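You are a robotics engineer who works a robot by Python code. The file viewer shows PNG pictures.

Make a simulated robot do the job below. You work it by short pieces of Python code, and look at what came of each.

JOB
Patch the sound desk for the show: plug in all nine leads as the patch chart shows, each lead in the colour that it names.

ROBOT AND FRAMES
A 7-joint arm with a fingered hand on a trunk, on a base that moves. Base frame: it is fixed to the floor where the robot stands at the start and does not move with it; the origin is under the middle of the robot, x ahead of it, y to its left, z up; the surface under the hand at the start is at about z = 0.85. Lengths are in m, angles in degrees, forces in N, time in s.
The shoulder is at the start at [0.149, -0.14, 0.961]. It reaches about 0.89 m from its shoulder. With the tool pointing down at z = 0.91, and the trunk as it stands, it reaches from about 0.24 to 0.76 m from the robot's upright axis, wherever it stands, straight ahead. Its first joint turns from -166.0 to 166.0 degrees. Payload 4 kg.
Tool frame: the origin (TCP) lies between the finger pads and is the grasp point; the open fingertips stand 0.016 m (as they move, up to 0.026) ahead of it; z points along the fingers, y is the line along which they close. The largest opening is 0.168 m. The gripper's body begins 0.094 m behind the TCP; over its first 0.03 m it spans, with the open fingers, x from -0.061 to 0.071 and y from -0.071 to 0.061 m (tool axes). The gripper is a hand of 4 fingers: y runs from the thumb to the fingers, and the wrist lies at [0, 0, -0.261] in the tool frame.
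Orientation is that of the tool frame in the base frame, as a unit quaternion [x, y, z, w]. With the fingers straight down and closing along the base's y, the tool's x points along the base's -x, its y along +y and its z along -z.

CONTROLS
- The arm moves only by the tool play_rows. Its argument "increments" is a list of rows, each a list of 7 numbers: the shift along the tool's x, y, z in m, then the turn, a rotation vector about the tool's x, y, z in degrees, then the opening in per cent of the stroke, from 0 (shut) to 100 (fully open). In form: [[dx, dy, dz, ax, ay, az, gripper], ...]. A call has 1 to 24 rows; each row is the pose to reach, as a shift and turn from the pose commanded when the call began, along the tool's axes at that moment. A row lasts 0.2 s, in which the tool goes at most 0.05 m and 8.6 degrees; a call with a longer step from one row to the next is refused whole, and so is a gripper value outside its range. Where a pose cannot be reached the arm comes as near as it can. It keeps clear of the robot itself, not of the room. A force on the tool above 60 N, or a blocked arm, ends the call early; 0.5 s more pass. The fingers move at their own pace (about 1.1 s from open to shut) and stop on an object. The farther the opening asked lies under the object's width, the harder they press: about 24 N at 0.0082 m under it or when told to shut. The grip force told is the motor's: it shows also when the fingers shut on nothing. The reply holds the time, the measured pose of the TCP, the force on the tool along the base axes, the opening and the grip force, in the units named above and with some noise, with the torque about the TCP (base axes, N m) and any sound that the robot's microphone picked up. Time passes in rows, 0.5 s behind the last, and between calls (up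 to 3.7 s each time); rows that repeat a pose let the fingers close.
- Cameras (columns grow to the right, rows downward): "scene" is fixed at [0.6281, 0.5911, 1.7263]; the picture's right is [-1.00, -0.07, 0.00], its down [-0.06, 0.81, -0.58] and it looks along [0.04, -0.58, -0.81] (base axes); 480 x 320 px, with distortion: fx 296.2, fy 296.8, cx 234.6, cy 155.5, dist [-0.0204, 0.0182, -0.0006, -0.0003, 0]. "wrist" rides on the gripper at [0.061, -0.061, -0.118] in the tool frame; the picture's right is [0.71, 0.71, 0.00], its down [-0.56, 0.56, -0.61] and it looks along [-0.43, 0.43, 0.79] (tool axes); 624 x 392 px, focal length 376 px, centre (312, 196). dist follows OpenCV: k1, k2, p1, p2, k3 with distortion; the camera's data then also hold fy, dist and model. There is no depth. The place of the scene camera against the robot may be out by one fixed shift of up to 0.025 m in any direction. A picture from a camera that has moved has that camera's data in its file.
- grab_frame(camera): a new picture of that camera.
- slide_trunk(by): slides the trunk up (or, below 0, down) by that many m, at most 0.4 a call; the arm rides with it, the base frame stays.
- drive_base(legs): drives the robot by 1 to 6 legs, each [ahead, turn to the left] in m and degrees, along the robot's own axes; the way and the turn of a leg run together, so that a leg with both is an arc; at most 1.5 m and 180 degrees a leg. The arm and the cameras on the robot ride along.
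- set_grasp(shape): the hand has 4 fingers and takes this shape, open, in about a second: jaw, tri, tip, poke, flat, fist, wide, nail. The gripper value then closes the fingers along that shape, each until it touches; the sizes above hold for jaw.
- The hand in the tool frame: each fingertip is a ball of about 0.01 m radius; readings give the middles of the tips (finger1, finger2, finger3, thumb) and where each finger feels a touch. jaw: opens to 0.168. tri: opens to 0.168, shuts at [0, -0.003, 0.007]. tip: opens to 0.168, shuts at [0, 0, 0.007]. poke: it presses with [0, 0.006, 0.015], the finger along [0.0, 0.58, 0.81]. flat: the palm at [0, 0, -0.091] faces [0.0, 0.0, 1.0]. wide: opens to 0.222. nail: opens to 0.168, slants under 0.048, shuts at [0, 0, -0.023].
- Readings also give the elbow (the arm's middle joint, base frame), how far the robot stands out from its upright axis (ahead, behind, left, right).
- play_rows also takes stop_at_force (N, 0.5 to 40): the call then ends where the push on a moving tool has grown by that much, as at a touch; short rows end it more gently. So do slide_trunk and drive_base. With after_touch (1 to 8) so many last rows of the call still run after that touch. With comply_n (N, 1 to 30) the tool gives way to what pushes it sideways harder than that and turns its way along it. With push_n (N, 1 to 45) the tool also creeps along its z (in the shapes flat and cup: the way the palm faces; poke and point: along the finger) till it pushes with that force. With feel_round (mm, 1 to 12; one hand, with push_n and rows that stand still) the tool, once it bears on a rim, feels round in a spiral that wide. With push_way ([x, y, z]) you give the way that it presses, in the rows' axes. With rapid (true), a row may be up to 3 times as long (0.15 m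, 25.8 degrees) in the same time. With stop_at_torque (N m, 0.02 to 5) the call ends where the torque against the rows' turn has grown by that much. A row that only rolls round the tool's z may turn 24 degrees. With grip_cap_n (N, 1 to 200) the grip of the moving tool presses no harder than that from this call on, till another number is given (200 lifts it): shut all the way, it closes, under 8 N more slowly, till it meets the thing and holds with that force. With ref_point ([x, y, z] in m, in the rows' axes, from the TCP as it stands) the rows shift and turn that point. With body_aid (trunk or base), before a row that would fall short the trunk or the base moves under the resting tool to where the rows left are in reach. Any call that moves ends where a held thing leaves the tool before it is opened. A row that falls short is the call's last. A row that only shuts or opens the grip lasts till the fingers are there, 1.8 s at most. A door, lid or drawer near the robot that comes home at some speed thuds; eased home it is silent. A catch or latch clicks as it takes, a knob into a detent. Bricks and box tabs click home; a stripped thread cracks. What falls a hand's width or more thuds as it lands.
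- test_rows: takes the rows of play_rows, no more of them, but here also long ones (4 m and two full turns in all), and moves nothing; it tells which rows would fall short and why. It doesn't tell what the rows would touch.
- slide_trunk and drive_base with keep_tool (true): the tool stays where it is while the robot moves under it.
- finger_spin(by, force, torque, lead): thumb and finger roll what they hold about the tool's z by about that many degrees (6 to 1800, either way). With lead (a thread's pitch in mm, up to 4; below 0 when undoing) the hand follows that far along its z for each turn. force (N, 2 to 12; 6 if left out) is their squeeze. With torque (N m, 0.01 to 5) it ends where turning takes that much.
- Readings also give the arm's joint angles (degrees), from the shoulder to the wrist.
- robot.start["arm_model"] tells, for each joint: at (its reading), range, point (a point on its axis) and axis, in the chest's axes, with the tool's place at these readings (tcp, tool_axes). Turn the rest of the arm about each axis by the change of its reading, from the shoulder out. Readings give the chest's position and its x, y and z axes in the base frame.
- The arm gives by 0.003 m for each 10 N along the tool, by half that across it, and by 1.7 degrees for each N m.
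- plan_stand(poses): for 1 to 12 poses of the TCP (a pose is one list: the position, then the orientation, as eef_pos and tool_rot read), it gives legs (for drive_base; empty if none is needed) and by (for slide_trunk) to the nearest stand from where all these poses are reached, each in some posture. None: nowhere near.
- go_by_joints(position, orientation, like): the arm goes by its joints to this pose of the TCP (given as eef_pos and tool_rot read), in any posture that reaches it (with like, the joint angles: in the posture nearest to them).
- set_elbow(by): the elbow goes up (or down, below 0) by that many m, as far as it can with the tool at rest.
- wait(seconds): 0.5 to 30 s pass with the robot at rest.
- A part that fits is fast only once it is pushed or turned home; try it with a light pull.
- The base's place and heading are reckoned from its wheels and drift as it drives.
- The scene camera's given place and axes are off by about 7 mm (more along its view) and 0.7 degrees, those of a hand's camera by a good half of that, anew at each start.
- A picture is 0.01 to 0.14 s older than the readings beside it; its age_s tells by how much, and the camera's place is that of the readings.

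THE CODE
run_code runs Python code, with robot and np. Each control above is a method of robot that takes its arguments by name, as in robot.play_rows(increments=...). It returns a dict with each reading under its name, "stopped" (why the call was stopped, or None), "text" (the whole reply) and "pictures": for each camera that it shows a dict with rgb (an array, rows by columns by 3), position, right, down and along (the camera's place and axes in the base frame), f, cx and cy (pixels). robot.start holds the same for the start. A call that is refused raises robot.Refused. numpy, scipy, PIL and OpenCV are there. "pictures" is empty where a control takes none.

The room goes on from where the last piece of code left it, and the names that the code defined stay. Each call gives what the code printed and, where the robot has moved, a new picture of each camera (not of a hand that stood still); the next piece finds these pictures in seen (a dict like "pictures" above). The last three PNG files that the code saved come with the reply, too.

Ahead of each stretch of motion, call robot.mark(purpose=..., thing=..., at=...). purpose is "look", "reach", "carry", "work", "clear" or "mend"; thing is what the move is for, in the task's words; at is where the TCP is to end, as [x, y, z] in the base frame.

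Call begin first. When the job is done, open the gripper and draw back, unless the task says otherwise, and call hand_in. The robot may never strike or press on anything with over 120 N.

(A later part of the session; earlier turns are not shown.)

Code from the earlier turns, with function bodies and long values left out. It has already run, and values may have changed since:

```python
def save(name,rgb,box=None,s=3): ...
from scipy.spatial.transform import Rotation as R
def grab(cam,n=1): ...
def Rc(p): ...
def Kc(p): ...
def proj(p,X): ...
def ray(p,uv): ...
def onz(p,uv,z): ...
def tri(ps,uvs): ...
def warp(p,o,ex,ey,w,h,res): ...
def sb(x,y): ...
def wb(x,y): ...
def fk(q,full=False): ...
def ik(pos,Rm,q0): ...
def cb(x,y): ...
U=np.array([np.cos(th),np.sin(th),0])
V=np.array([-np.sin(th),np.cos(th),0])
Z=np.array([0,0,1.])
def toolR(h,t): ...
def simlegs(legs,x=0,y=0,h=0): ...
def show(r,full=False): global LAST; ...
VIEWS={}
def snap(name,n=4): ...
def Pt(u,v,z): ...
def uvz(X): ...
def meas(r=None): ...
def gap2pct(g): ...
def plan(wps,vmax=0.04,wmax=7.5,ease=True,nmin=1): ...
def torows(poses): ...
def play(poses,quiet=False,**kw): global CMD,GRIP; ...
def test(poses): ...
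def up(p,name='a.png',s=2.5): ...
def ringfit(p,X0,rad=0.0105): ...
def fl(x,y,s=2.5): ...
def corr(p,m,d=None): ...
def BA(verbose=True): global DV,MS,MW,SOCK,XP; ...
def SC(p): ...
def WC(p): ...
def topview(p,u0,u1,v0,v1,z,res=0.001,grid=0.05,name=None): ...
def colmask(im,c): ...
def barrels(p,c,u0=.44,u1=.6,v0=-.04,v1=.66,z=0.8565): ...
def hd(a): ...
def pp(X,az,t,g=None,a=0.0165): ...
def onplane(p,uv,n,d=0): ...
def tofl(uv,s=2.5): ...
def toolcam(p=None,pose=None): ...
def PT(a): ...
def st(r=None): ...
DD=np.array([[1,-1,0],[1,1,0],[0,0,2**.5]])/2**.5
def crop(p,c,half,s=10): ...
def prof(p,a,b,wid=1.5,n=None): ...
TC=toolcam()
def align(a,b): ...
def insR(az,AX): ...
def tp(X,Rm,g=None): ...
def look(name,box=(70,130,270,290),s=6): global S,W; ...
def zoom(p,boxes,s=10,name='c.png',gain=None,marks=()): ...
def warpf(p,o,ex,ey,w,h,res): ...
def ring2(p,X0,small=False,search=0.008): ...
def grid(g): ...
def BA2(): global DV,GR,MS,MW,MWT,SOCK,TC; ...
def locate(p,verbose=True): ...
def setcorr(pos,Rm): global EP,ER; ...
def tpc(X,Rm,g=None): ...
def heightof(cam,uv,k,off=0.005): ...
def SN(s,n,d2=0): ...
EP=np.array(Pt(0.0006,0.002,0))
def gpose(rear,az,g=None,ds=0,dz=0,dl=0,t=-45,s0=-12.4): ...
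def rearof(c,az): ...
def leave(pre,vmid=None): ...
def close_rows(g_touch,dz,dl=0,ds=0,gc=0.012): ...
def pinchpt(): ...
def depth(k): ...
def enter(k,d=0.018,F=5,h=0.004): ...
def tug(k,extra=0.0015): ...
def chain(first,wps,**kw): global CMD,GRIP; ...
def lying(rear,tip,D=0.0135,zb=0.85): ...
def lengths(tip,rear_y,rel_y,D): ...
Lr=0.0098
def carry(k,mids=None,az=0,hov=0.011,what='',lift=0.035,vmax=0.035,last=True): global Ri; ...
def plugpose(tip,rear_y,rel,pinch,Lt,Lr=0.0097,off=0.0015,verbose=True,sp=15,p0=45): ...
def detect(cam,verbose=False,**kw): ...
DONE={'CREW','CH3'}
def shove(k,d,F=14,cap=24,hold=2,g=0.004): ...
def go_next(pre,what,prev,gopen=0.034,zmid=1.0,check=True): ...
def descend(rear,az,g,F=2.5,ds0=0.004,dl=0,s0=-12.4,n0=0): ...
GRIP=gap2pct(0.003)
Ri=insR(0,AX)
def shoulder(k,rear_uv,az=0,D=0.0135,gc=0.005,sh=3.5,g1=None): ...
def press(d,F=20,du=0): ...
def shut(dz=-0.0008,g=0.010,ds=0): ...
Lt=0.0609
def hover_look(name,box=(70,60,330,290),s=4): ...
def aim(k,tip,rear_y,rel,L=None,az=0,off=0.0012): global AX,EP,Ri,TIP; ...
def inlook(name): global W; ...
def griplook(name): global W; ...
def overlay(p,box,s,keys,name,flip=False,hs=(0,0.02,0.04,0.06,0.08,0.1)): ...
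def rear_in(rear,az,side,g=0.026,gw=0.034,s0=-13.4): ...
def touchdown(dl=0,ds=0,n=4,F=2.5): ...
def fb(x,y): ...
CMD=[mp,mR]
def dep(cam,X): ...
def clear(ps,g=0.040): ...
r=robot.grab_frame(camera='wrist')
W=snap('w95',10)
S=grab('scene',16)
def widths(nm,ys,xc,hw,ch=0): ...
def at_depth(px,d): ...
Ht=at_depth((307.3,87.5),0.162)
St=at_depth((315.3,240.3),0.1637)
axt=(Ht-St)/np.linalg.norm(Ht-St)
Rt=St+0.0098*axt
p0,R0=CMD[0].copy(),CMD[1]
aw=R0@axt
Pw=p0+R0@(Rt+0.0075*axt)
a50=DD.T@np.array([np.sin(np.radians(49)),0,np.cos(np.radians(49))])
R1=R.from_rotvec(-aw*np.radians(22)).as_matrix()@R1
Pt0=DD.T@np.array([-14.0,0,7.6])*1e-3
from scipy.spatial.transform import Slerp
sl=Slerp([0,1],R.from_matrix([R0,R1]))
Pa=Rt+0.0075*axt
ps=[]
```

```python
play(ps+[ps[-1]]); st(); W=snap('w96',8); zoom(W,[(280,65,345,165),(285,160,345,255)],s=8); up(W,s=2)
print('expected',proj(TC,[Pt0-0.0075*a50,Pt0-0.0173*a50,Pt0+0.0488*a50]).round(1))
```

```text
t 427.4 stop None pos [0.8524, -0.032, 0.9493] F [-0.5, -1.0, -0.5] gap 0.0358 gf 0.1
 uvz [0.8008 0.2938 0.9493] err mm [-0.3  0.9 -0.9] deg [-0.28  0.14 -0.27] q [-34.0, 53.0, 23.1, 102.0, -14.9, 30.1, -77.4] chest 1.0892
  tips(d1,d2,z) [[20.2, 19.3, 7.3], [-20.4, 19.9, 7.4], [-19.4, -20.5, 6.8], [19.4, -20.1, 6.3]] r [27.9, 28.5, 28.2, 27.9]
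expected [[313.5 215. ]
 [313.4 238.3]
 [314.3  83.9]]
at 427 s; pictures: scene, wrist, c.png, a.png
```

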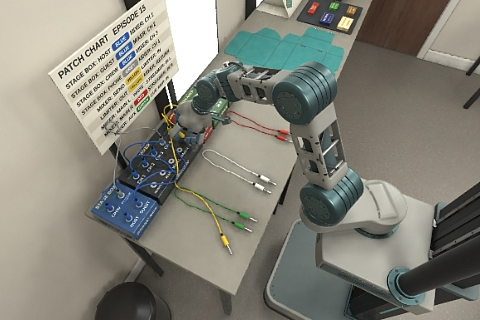

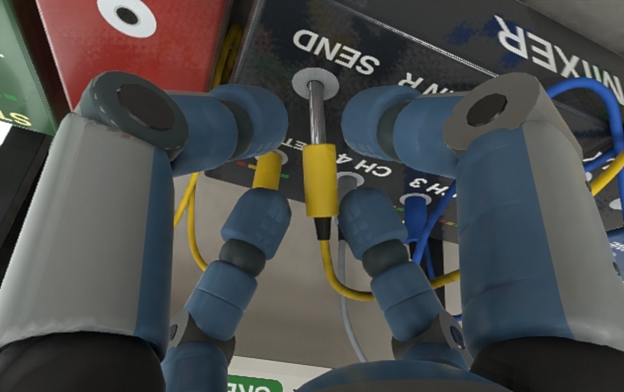

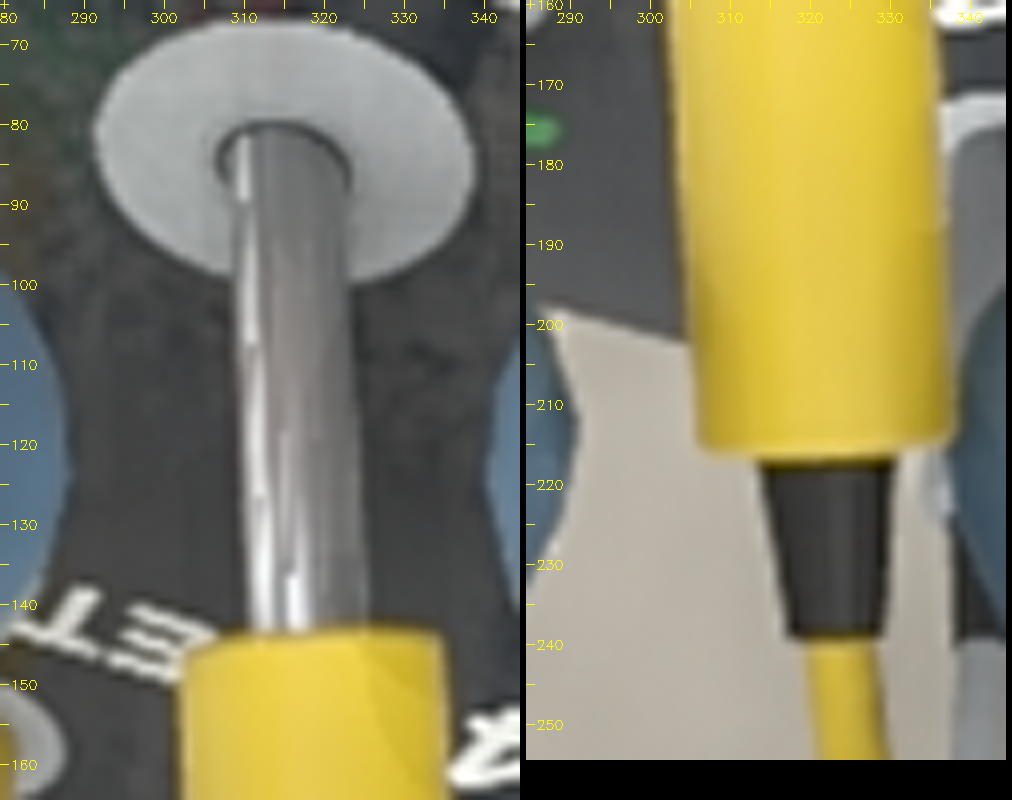

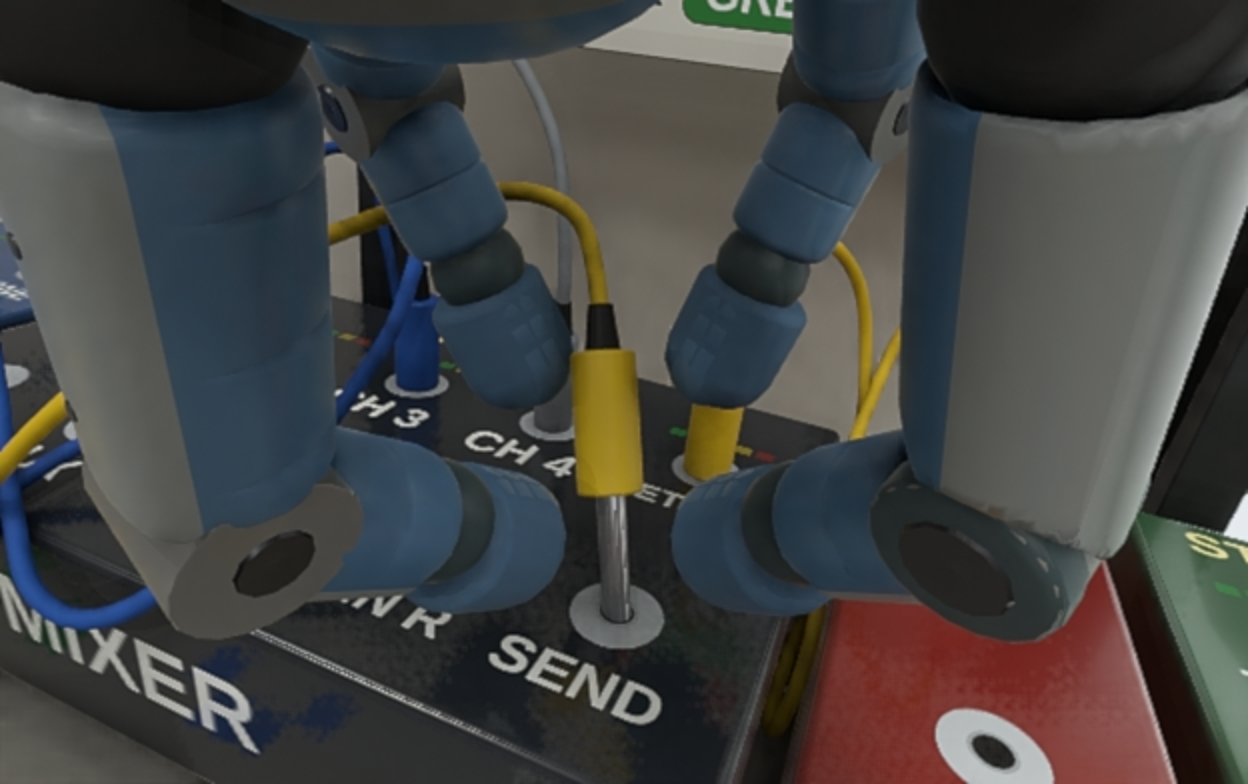

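```python
p0,R0=CMD[0].copy(),CMD[1]; lf=R0@(DD.T@np.array([0,1,0]))
play([(p0+0.0008*lf,R0,gap2pct(0.010))]*4,grip_cap_n=12); st(); W=snap('w97',8); zoom(W,[(280,65,345,165),(285,160,345,255)],s=8)
```

```text
t 433.2 stop None pos [0.8523, -0.0317, 0.9513] F [0.7, -0.4, 0.5] gap 0.0175 gf 12.1
 uvz [0.8006 0.2941 0.9513] err mm [-0.2  0.4  1.2] deg [-0.32  0.01 -0.32] q [-34.0, 53.0, 23.0, 102.0, -14.9, 30.0, -77.4] chest 1.0892
  tips(d1,d2,z) [[5.2, 5.5, 2.2], [-11.7, 11.5, 4.6], [-11.5, -11.7, 5.0], [6.7, -7.7, 3.1]] r [7.6, 16.4, 16.4, 10.2]
  touch [None, [-11.6, 7.5, 6.2], [-10.7, -7.4, 4.8], None]
   mean force [-0.01, -0.01, 0.94]
at 434 s; pictures: scene, wrist, c.png
```

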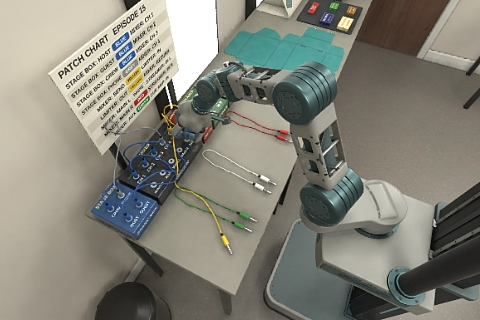

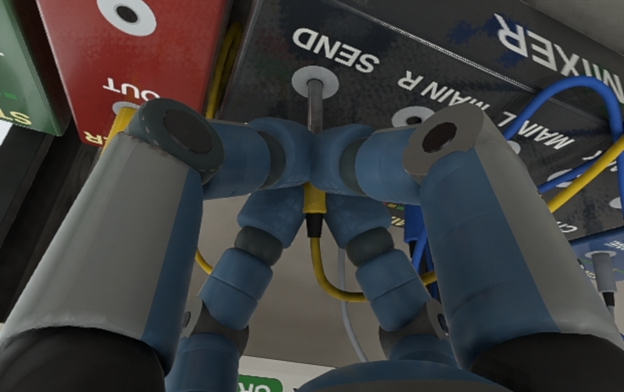

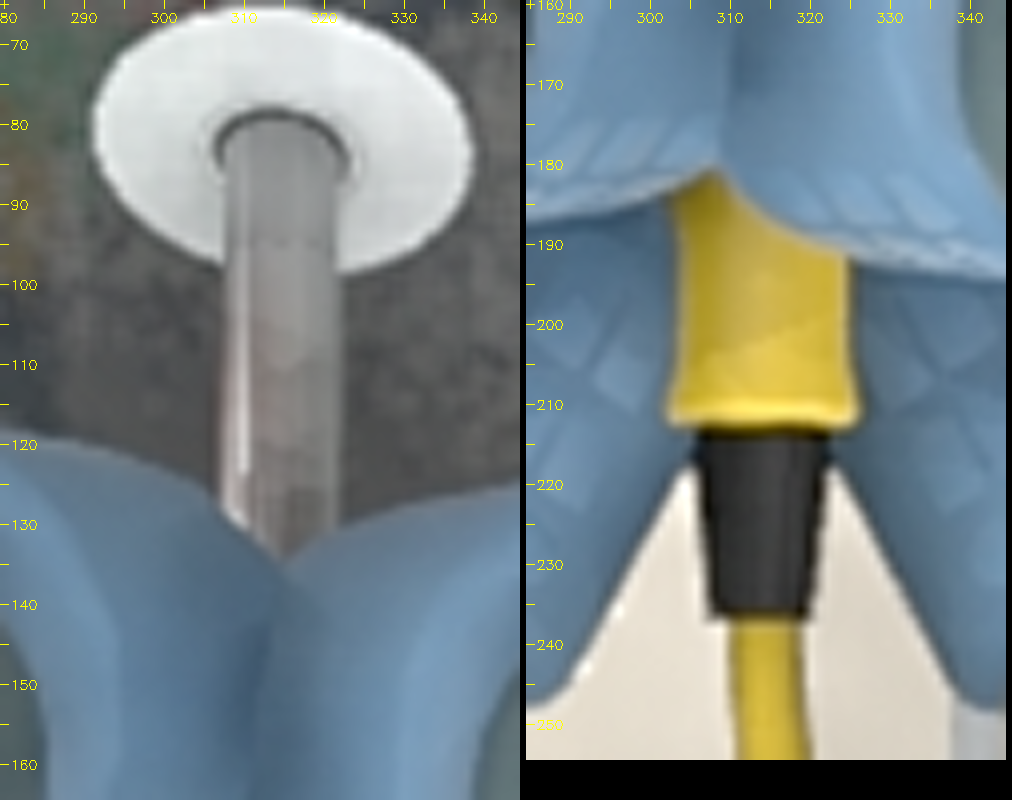

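```python
Ht=at_depth((314.7,82.3),0.1623); Pp=DD.T@pinchpt()*1e-3; print('pinch depth',dep(TC,Pp),proj(TC,Pp),widths('w97',range(222,235,2),314,9))
St=at_depth((313.8,236.4),dep(TC,Pp)-0.0007); axt=(Ht-St)/np.linalg.norm(Ht-St); Rt=St+0.0098*axt
print('len',np.linalg.norm(Ht-St),'rear',DD@Rt*1e3,'pitch',np.degrees(np.arctan2((DD@axt)[0],(DD@axt)[2])),'yaw',np.degrees((DD@axt)[1]))
TIP=Rt+Lt*axt; AX=axt
p0,R0=CMD[0].copy(),CMD[1]; mp,mR=meas(); Hw=p0+R0@Ht; aw=R0@axt
print('hole(cmd frame)-SOCK',uvz(Hw-SOCK['SEND'])*1e3,'lean',np.degrees(np.arctan2(uvz(-aw)[:2],-aw[2])),'in',(TIP-Ht)@axt)
R1=align(aw,-Z)@R0; print('tool z',uvz(R1[:,2]),np.degrees(np.arctan2(R1[:,2]@V,R1[:,2]@U)))
sl=Slerp([0,1],R.from_matrix([R0,R1])); ps=[]
for f,d in ((.08,0),(.22,0),(.4,.0003),(.58,.0006),(.75,.001),(.9,.0015),(1,.002),(1,.005),(1,.008)):
    Rq=sl(f).as_matrix(); ps.append((Hw-Rq@(Ht-d*axt),Rq,GRIP))
print(robot.test_rows(increments=torows(ps))['text'])
```

```text
pinch depth 0.1561220842311028 [[313.81616122 195.09029745]] [(222, np.float64(16.03), np.float64(313.99)), (224, np.float64(15.72), np.float64(313.88)), (226, np.float64(15.01), np.float64(313.83)), (228, np.float64(14.66), np.float64(313.86)), (230, np.float64(14.23), np.float64(313.92)), (232, np.float64(13.83), np.float64(313.88)), (234, np.float64(13.53), np.float64(313.71))]
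len 0.06605115949998164 rear [-17.11022594   0.16896807   1.22853343] pitch 45.781203461994835 yaw -0.006232443686973078
hole(cmd frame)-SOCK [ 1.8 -1.1 -1.9] lean [15.89429976 12.9535757 ] in 0.0046488405000183666
tool z [ 0.6653  0.2666 -0.6974] 21.83652448187082
every row is in reach
fingertips at the last pose, as now bent (base frame): [[0.835, -0.031, 0.936], [0.849, -0.025, 0.946], [0.849, -0.048, 0.946], [0.834, -0.044, 0.934]]
at 436 s; pictures: scene, wrist
```

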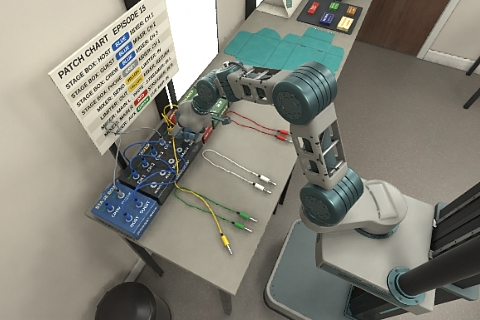

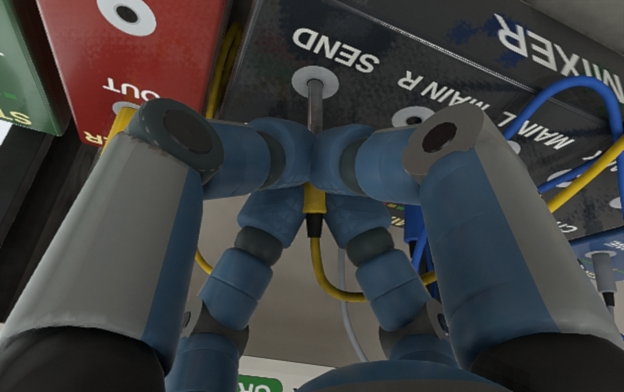

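```python
robot.mark(purpose='work',thing='plug into MIXER SEND',at=ps[-1][0].round(3).tolist())
play(ps,stop_at_force=6); st(); print(depth('SEND')); inlook('w98')
```

```text
t 437.8 stop None pos [0.8374, -0.037, 0.9434] F [-0.4, -0.2, 3.1] gap 0.0175 gf 12.3
 uvz [0.7888 0.2835 0.9434] err mm [0.6 0.  2.8] deg [-0.37 -0.1  -0.02] q [-30.1, 65.2, 23.6, 118.1, -37.1, 6.9, -86.6] chest 1.0893
  tips(d1,d2,z) [[5.2, 5.5, 2.2], [-11.2, 10.7, 6.0], [-11.7, -10.8, 6.2], [6.7, -7.7, 3.1]] r [7.6, 15.5, 15.9, 10.2]
  touch [None, [-11.7, 7.2, 5.7], [-11.0, -6.4, 4.9], None]
11.7
at 438 s; pictures: scene, wrist, c.png
```

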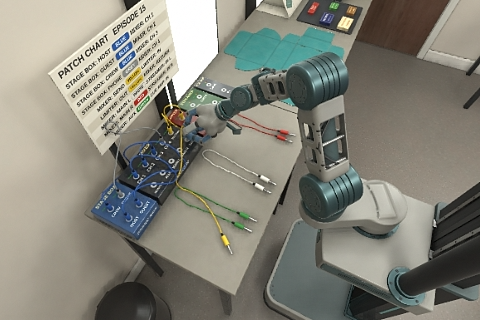

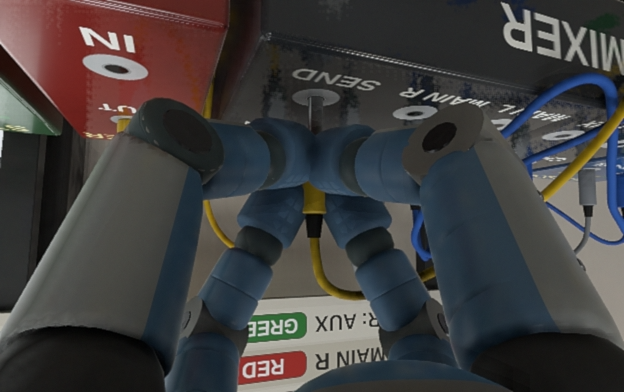

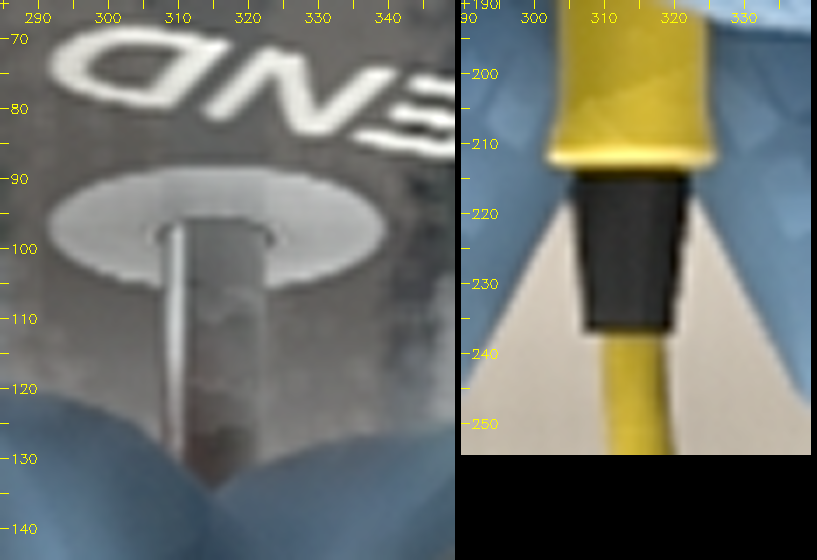

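```python
shove('SEND',0.025,F=18,hold=1)
```

```text
t 442.7 stop None pos [0.8374, -0.0359, 0.9232] F [-1.2, 0.7, 14.2] gap 0.0175 gf 24.5
 uvz [0.7884 0.2845 0.9232] err mm [0.2 1.1 7.6] deg [-0.52 -0.75  0.05] q [-29.9, 65.2, 27.0, 118.8, -37.3, 3.3, -89.3] chest 1.0886
  tips(d1,d2,z) [[4.6, 4.3, 0.8], [-11.5, 11.1, 4.5], [-10.5, -11.5, 5.0], [7.5, -6.5, 3.2]] r [6.3, 16.0, 15.5, 9.9]
  touch [None, [-10.8, 7.1, 5.3], [-10.7, -8.0, 4.7], None]
   heard snap
depth 31.8
at 443 s; pictures: scene, wrist
```

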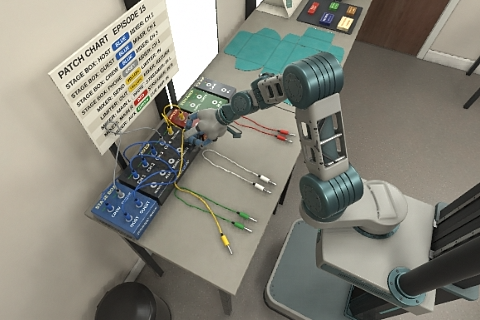

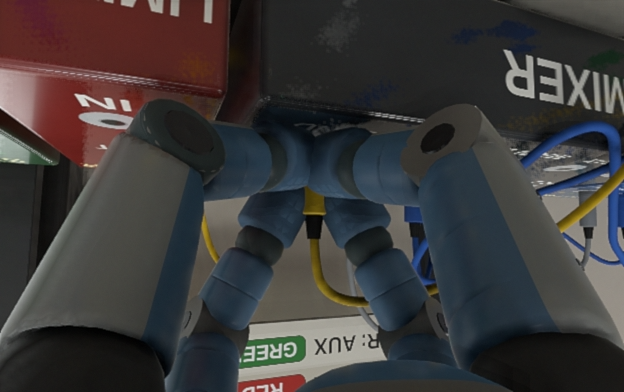

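```python
tug('SEND',0.004); DONE.add('SEND')
S=grab('scene',8)
print(barrels(SC(S),'yellow',u1=.62),barrels(SC(S),'green',u1=.62))
topview(SC(S),0.42,0.80,0.2,0.62,.857,0.0005,0.05,name='a.png')
```

```text
t 443.8 stop stopped in row 2: the held thing left the tool; the commanded pose is now the measured one pos [0.839, -0.0362, 0.9239] F [-0.4, -0.2, -0.2] gap 0.0175 gf 24.3
stopped in row 2: the held thing left the tool; the commanded pose is now the measured one
 uvz [0.79   0.2849 0.9239] err mm [0. 0. 0.] deg [0. 0. 0.] q [-29.8, 64.8, 26.2, 118.6, -36.7, 4.5, -88.4] chest 1.0885
  tips(d1,d2,z) [[4.6, 4.3, 0.8], [-11.5, 11.1, 4.5], [-10.5, -11.5, 5.0], [7.5, -6.5, 3.2]] r [6.3, 16.0, 15.5, 9.9]
  touch [None, [-11.2, 7.1, 5.2], [-11.4, -7.1, 4.0], None]
   stopped in row 2 the held thing left the tool; the commanded pose is now the measured one
depth 31.2
[([0.5237, 0.5308], -35.9, [31.8, 14.9]), ([0.5186, 0.0998], -1.1, [23.6, 10.3]), ([0.5176, 0.0704], 7.3, [23.8, 10.7])] [([0.5061, 0.4708], -0.0, [28.3, 13.4]), ([0.5072, 0.4349], 0.3, [27.8, 13.2])]
at 444 s; pictures: scene, wrist, a.png
```

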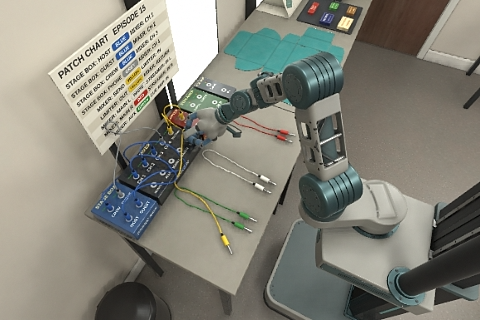

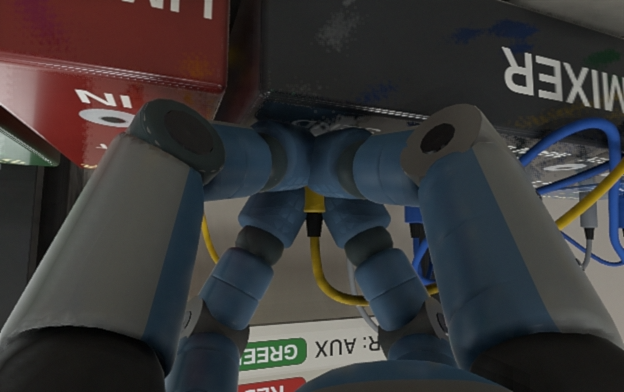

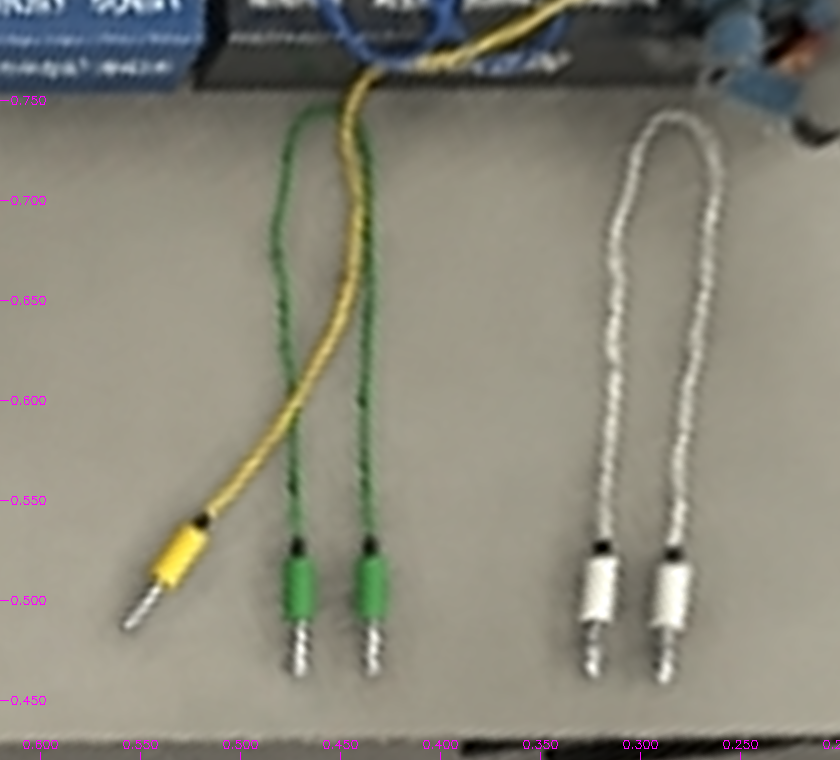

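```python
p0,R0=CMD[0].copy(),CMD[1]
play([(p0+0.002*Z,R0,GRIP),(p0+0.0035*Z,R0,GRIP)]); st(); print(depth('SEND'))
ok=LAST['wrist_force'][2]<-1.5 and depth('SEND')>28.5
print(ok)
if ok:
    pre=gpose(rearof((0.5237,0.5308),-36),-36,0.026,ds=0.008,dz=0.016)
    go_next(pre,'second plug of the second yellow lead','MIXER SEND'); look('w99',(70,60,330,290),4)
```

```text
t 444.7 stop stopped in row 2: the held thing left the tool; the commanded pose is now the measured one pos [0.8385, -0.0359, 0.9241] F [0.9, -0.1, -4.3] gap 0.0175 gf 24.0
stopped in row 2: the held thing left the tool; the commanded pose is now the measured one
 uvz [0.7894 0.285  0.9241] err mm [0. 0. 0.] deg [0. 0. 0.] q [-29.8, 64.9, 26.0, 118.8, -36.6, 4.6, -88.4] chest 1.0885
  tips(d1,d2,z) [[4.6, 4.3, 0.8], [-11.5, 11.1, 4.5], [-10.5, -11.5, 5.0], [7.5, -6.5, 3.2]] r [6.3, 16.0, 15.5, 9.9]
  touch [None, [-12.0, 6.6, 5.1], [-11.6, -7.1, 5.1], None]
   stopped in row 2 the held thing left the tool; the commanded pose is now the measured one
31.1
True
t 451.1 stop None pos [0.6904, 0.2843, 0.8955] F [0.8, 0.9, 0.5] gap 0.0257 gf 0.1
 uvz [0.5309 0.525  0.8955] err mm [-1.6  0.6  1.9] deg [ 0.06  0.29 -0.07] q [-38.7, 44.8, 41.6, 103.0, -58.7, 65.4, 33.5] chest 1.0885
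  tips(d1,d2,z) [[15.0, 15.7, 7.1], [-15.8, 15.3, 6.5], [-15.6, -15.1, 7.5], [15.6, -15.7, 7.1]] r [21.7, 22.0, 21.7, 22.1]
at 451 s; pictures: scene, wrist, a.png, b.png
```

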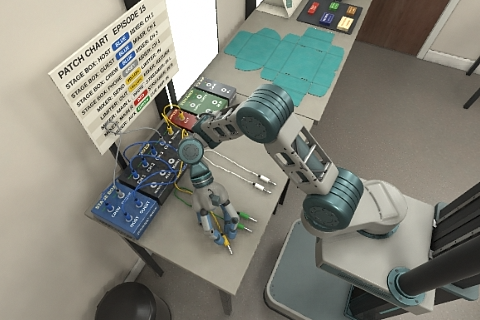

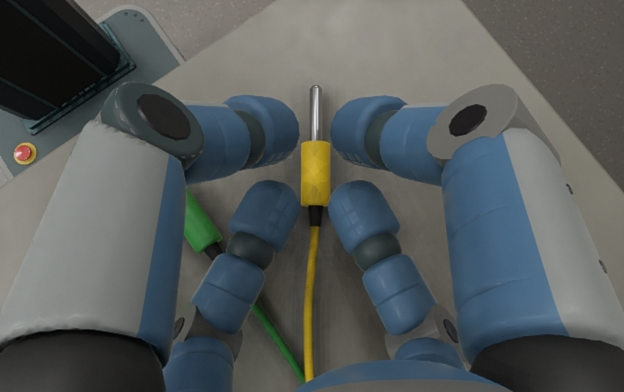

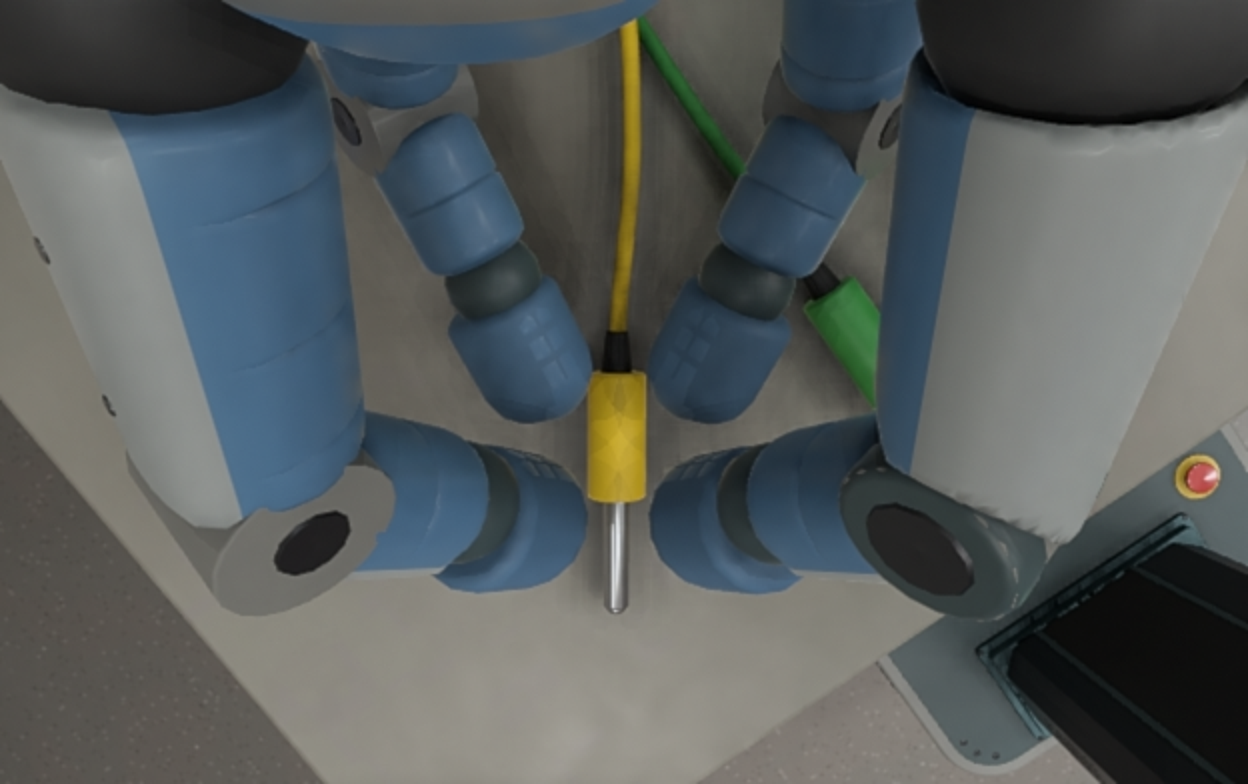

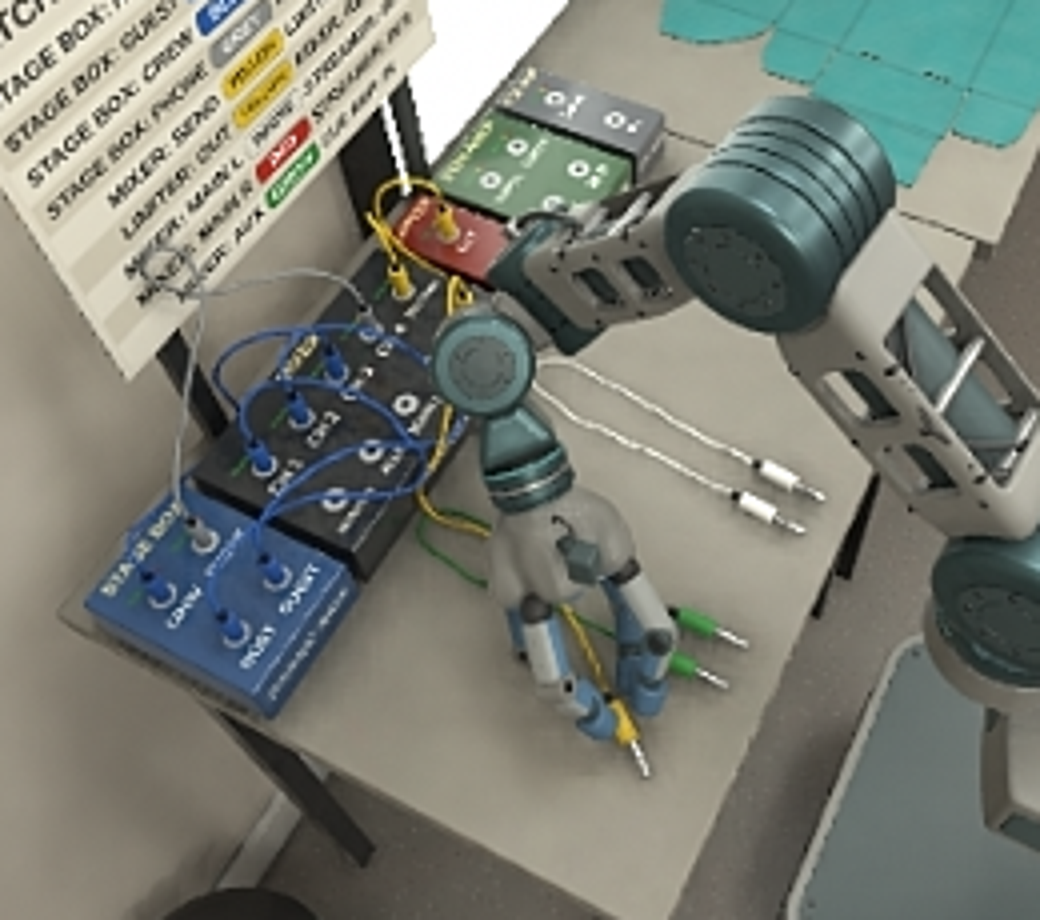

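```python
rear,az=lying((617.3,372),(616,613),0.014)
descend(rear,az,0.026,ds0=0.002,s0=-13.6); griplook('w100')
```

```text
rear [0.5381 0.5212] az -36.0 len 0.0608
t 453.2 stop stopped in row 7: the force on the tool changed by as much as was asked; the commanded pose now lies on the row's line, as far along as the tool got pos [0.6889, 0.2893, 0.877] F [-0.1, -0.2, 0.5] gap 0.0257 gf 0.1
stopped in row 7: the force on the tool changed by as much as was asked; the commanded pose now lies on the row's line, as far along as the tool got
 uvz [0.5276 0.5291 0.877 ] err mm [0. 0. 0.] deg [0. 0. 0.] q [-40.2, 45.5, 43.2, 104.0, -54.3, 63.3, 29.2] chest 1.0884
  tips(d1,d2,z) [[15.0, 15.7, 7.1], [-15.7, 15.7, 5.7], [-15.5, -15.3, 6.3], [15.6, -15.7, 7.1]] r [21.7, 22.2, 21.8, 22.1]
  touch [None, [-18.8, 10.6, 14.9], [-19.1, -10.9, 14.2], None]
   stopped in row 7 the force on the tool changed by as much as was asked; the commanded pose now lies on the row's line, as far along as the tool got
at 453 s; pictures: scene, wrist, c.png
```

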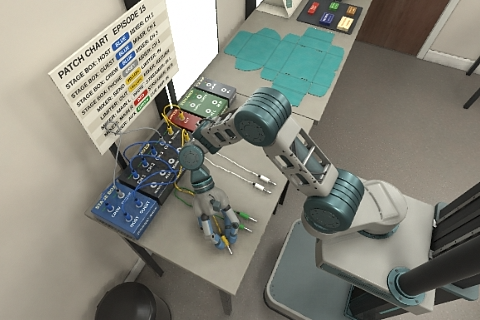

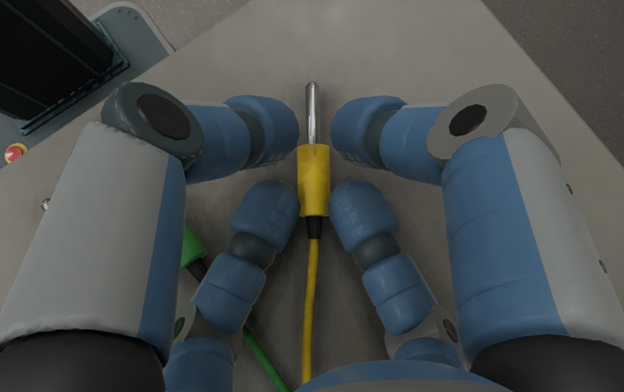

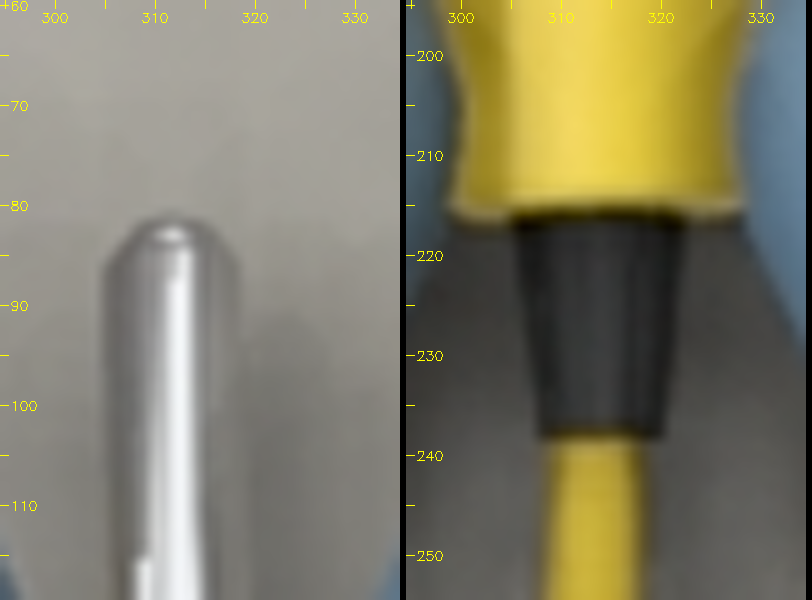

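```python
shut(ds=-0.0014,dz=-0.0013); griplook('w101')
```

```text
t 459.6 stop None pos [0.6865, 0.2911, 0.8774] F [-0.1, -0.9, -0.5] gap 0.0181 gf 12.6
 uvz [0.5247 0.5298 0.8774] err mm [-1.8 -0.1  1.7] deg [0. 0. 0.] q [-40.4, 45.8, 42.8, 104.6, -53.8, 63.2, 28.6] chest 1.0884
  tips(d1,d2,z) [[5.4, 5.6, 1.8], [-12.0, 11.7, 5.7], [-14.1, -13.4, 6.8], [8.8, -8.5, 2.3]] r [7.8, 16.7, 19.4, 12.2]
  touch [None, [-13.8, 5.6, 7.2], [-14.6, -7.6, 7.7], None]
   mean force [0.07, 0.07, -0.28]
at 460 s; pictures: scene, wrist, c.png
```

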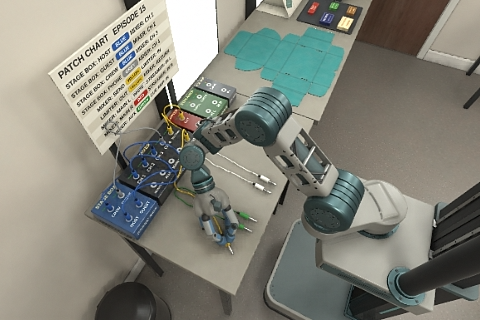

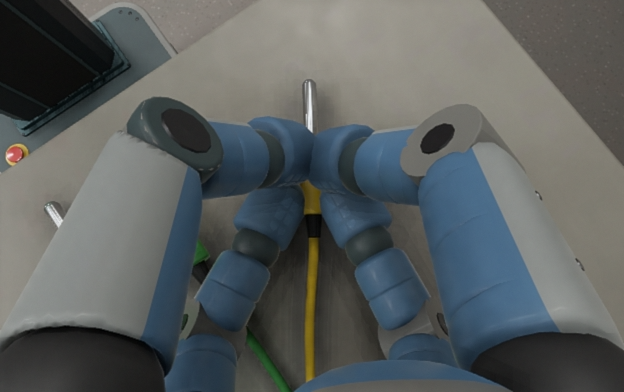

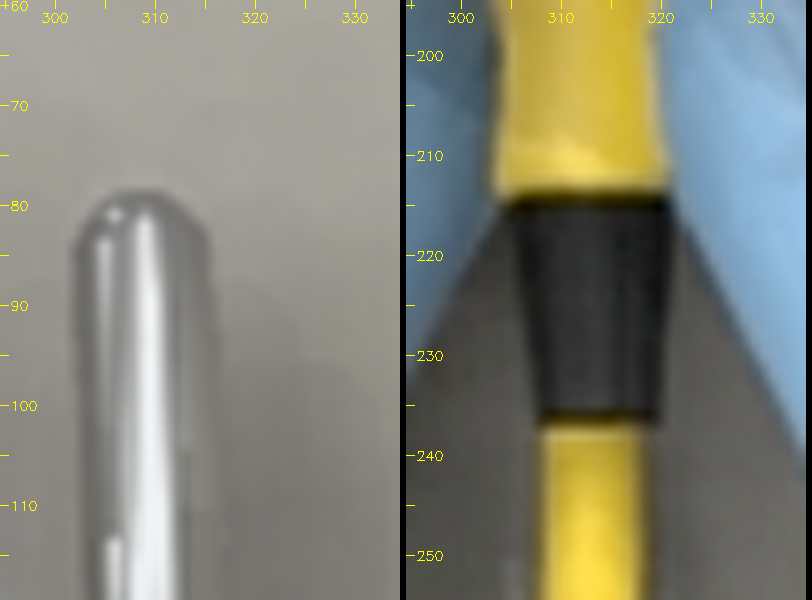

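```python
TIP,AX=plugpose((308.5,78.3),213.7,(313.9,236.8),pinchpt(),Lt,Lr,off=0.0018,sp=3)
carry('LIN',mids=[(0.49,0.44,1.02,-20),(0.52,0.25,1.03,8),(0.70,0.205,0.97,36)],what='second plug of the second yellow lead',hov=0.010); hover_look('w102')
pos,Rm,cam=locate(W); detect(WC(W),True)
```

```text
rear [-20.5  -0.2   4.2] pitch,yaw [44.8 -2.3] sd [0.5 0.1 0.6 0.6 0.2] tip [22.4 -2.6 47.3] pinch from rear 6.9 res [-0.  -0.1  0.  -1.1  1.2  0.6 -0.1]
t 466.7 stop None pos [0.8012, -0.0948, 0.9659] F [-0.5, 0.3, 0.7] gap 0.0178 gf 12.1
 uvz [0.7773 0.2163 0.9659] err mm [-4.1  1.2  0.9] deg [ 0.01 -0.02  0.22] q [18.1, -9.9, 4.0, 136.3, -7.4, -4.7, -49.8] chest 1.0885
  tips(d1,d2,z) [[5.4, 5.6, 1.8], [-10.4, 10.5, 4.8], [-13.1, -12.8, 6.3], [8.8, -8.5, 2.3]] r [7.8, 14.8, 18.3, 12.2]
  touch [None, [-12.5, 4.7, 6.8], [-14.0, -6.6, 7.9], None]
 seen ['MAINR', 'LIN', 'SOR', 'SINL', 'SINR'] d [ 0.08 -1.86  1.98  0.06 -0.04 -0.04] res 0.26 true-CMD mm [-4.2  1.7  1.2] deg [-0.02 -0.11  0.19]
  MAINR True 0.08 [-5.2 -1.5] [9.94 3.5  0.24 0.41 1.01]
  LIN True 0.045 [-4.8  1.7] [9.97 3.52 0.33 0.39 1.  ]
  SOR True 0.11 [-6.   4.4] [9.73 3.55 0.25 0.29 1.05]
  SINL True 0.056 [-4.4  3.4] [9.85 3.75 0.26 0.23 1.01]
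  SINR True 0.092 [-4.6  4.7] [9.81 3.77 0.27 0.42 1.03]
at 468 s; pictures: scene, wrist, a.png, b.png, c.png
```

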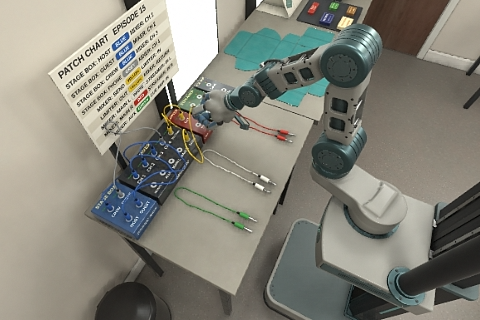

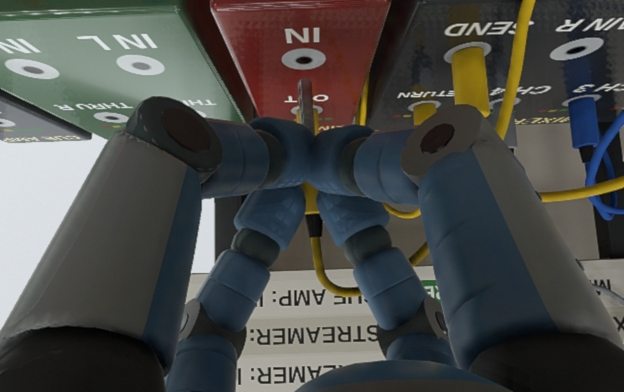

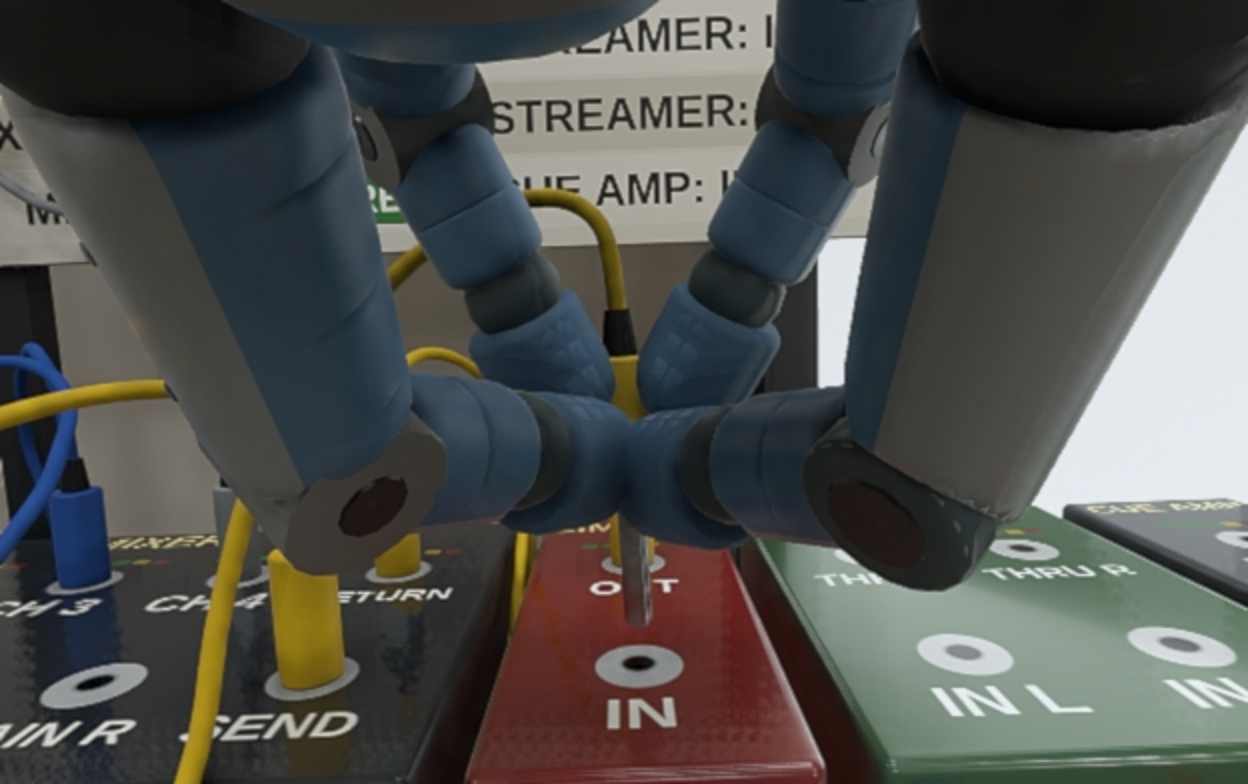

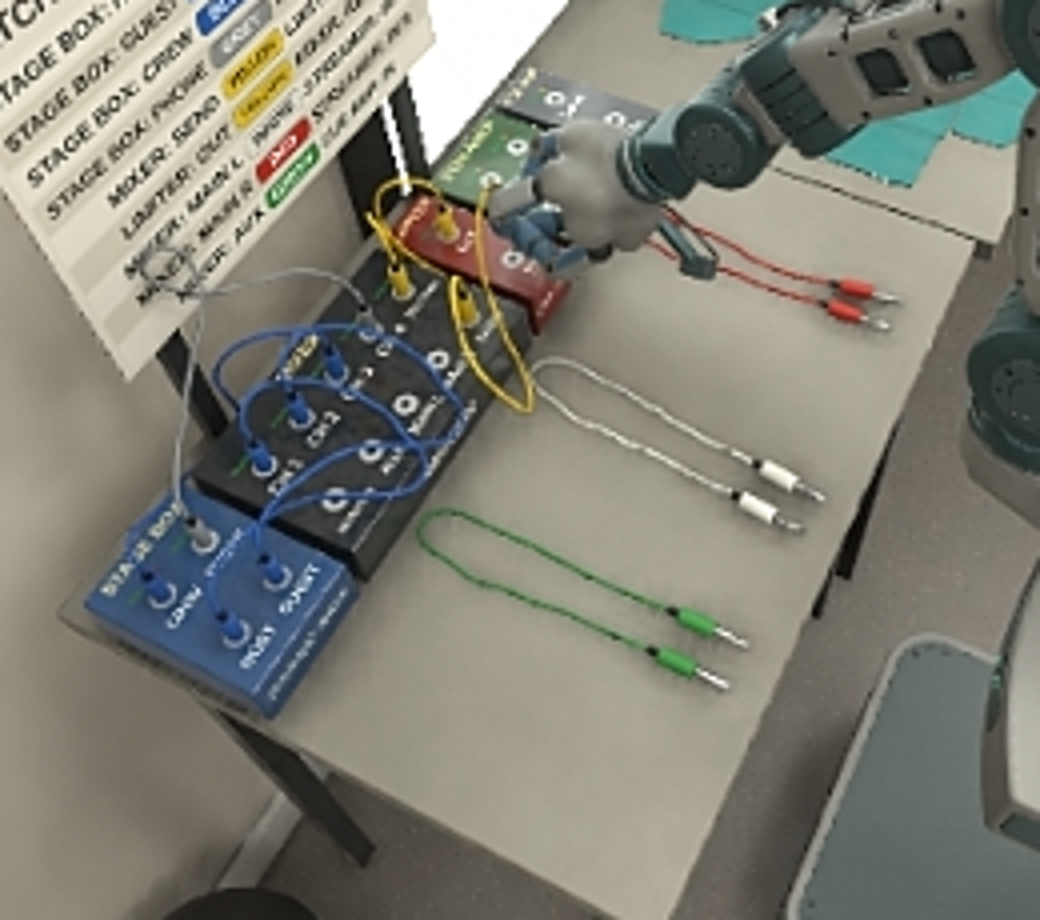

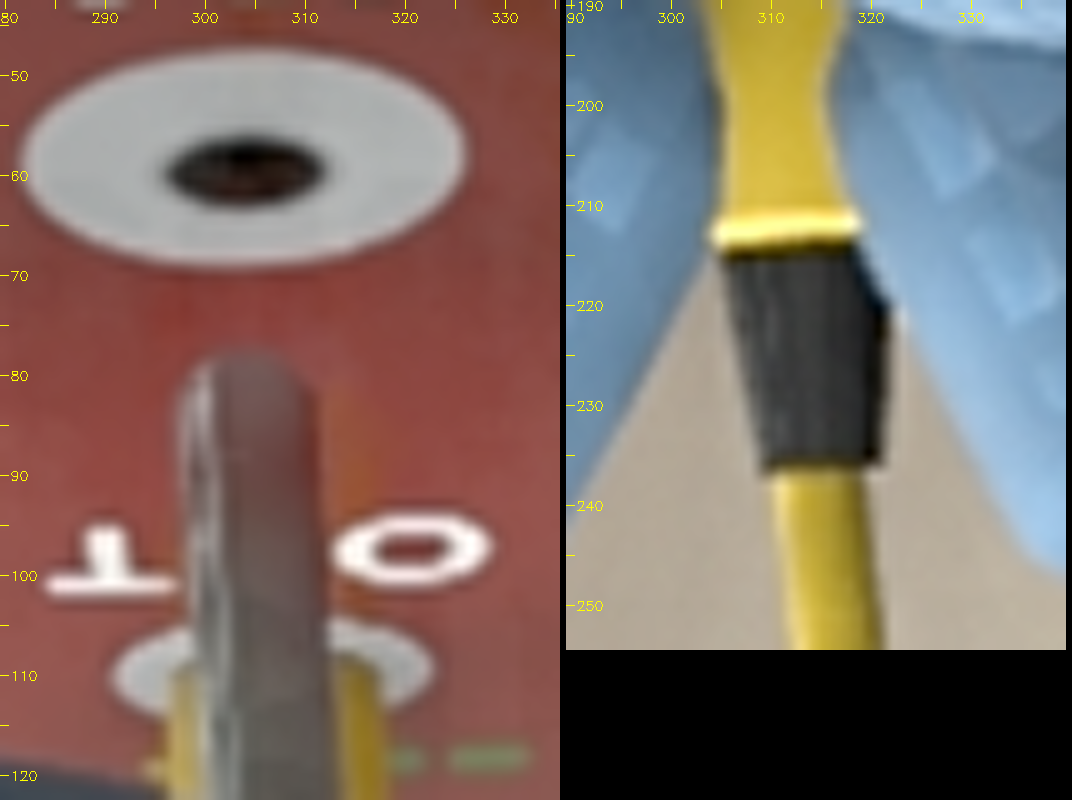

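```python
aim('LIN',(304.3,77.5),214,(315.3,236.3),off=0.0027)
EP=EP*np.array([0.5,0.5,1])
def near(k,h=0.004):
    ps=plan([tpc(SOCK[k]+h*Z,Ri)],vmax=0.004,ease=False,nmin=2); play(ps); st()
near('LIN'); W=snap('w103'); a=proj(TC,TIP)[0]; zoom(W,[(int(a[0])-28,int(a[1])-25,int(a[0])+28,int(a[1])+45),(290,190,340,255)])
pos,Rm,cam=locate(W); print('tip-socket',(uvz(pos+Rm@TIP-SOCK['LIN'])*1e3).round(1))
```

```text
rear [-20.8   0.1   4.7] pitch,yaw [46.1 -4.3] sd [0.5 0.1 0.6 0.7 0.2] tip [22.9 -4.5 46.7] pinch from rear 7.4 res [-0.  -0.2  0.  -1.6  1.9  0.9  0.1]
 seen ['MAINR', 'LIN', 'SOR', 'SINL', 'SINR'] d [ 0.08 -1.86  1.98  0.06 -0.04 -0.04] res 0.26 true-CMD mm [-4.2  1.7  1.2] deg [-0.02 -0.11  0.19]
tip-socket [-4.9 -0.1 11.1] axis [-0.0207 -0.0344 -0.9992]
t 470.4 stop None pos [0.8047, -0.0967, 0.9586] F [-0.3, 0.0, -0.5] gap 0.0178 gf 11.9
 uvz [0.7812 0.2159 0.9586] err mm [-1.9  1.1  1. ] deg [-0.08 -0.34  0.07] q [19.1, -9.7, 6.3, 136.8, -9.6, -8.6, -49.5] chest 1.0885
  tips(d1,d2,z) [[5.4, 5.6, 1.8], [-10.4, 10.5, 4.8], [-13.1, -12.8, 6.3], [8.8, -8.5, 2.3]] r [7.8, 14.8, 18.3, 12.2]
  touch [None, [-11.6, 5.2, 7.1], [-14.4, -7.3, 7.8], None]
 seen ['MAINR', 'LIN', 'SINL'] d [ 0.36 -0.15  0.13  0.05 -0.04 -0.01] res 0.02 true-CMD mm [-2.8  1.4  1.1] deg [ 0.12 -0.22 -0.11]
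tip-socket [-0.7  0.9  4. ]
at 471 s; pictures: scene, wrist, c.png
```

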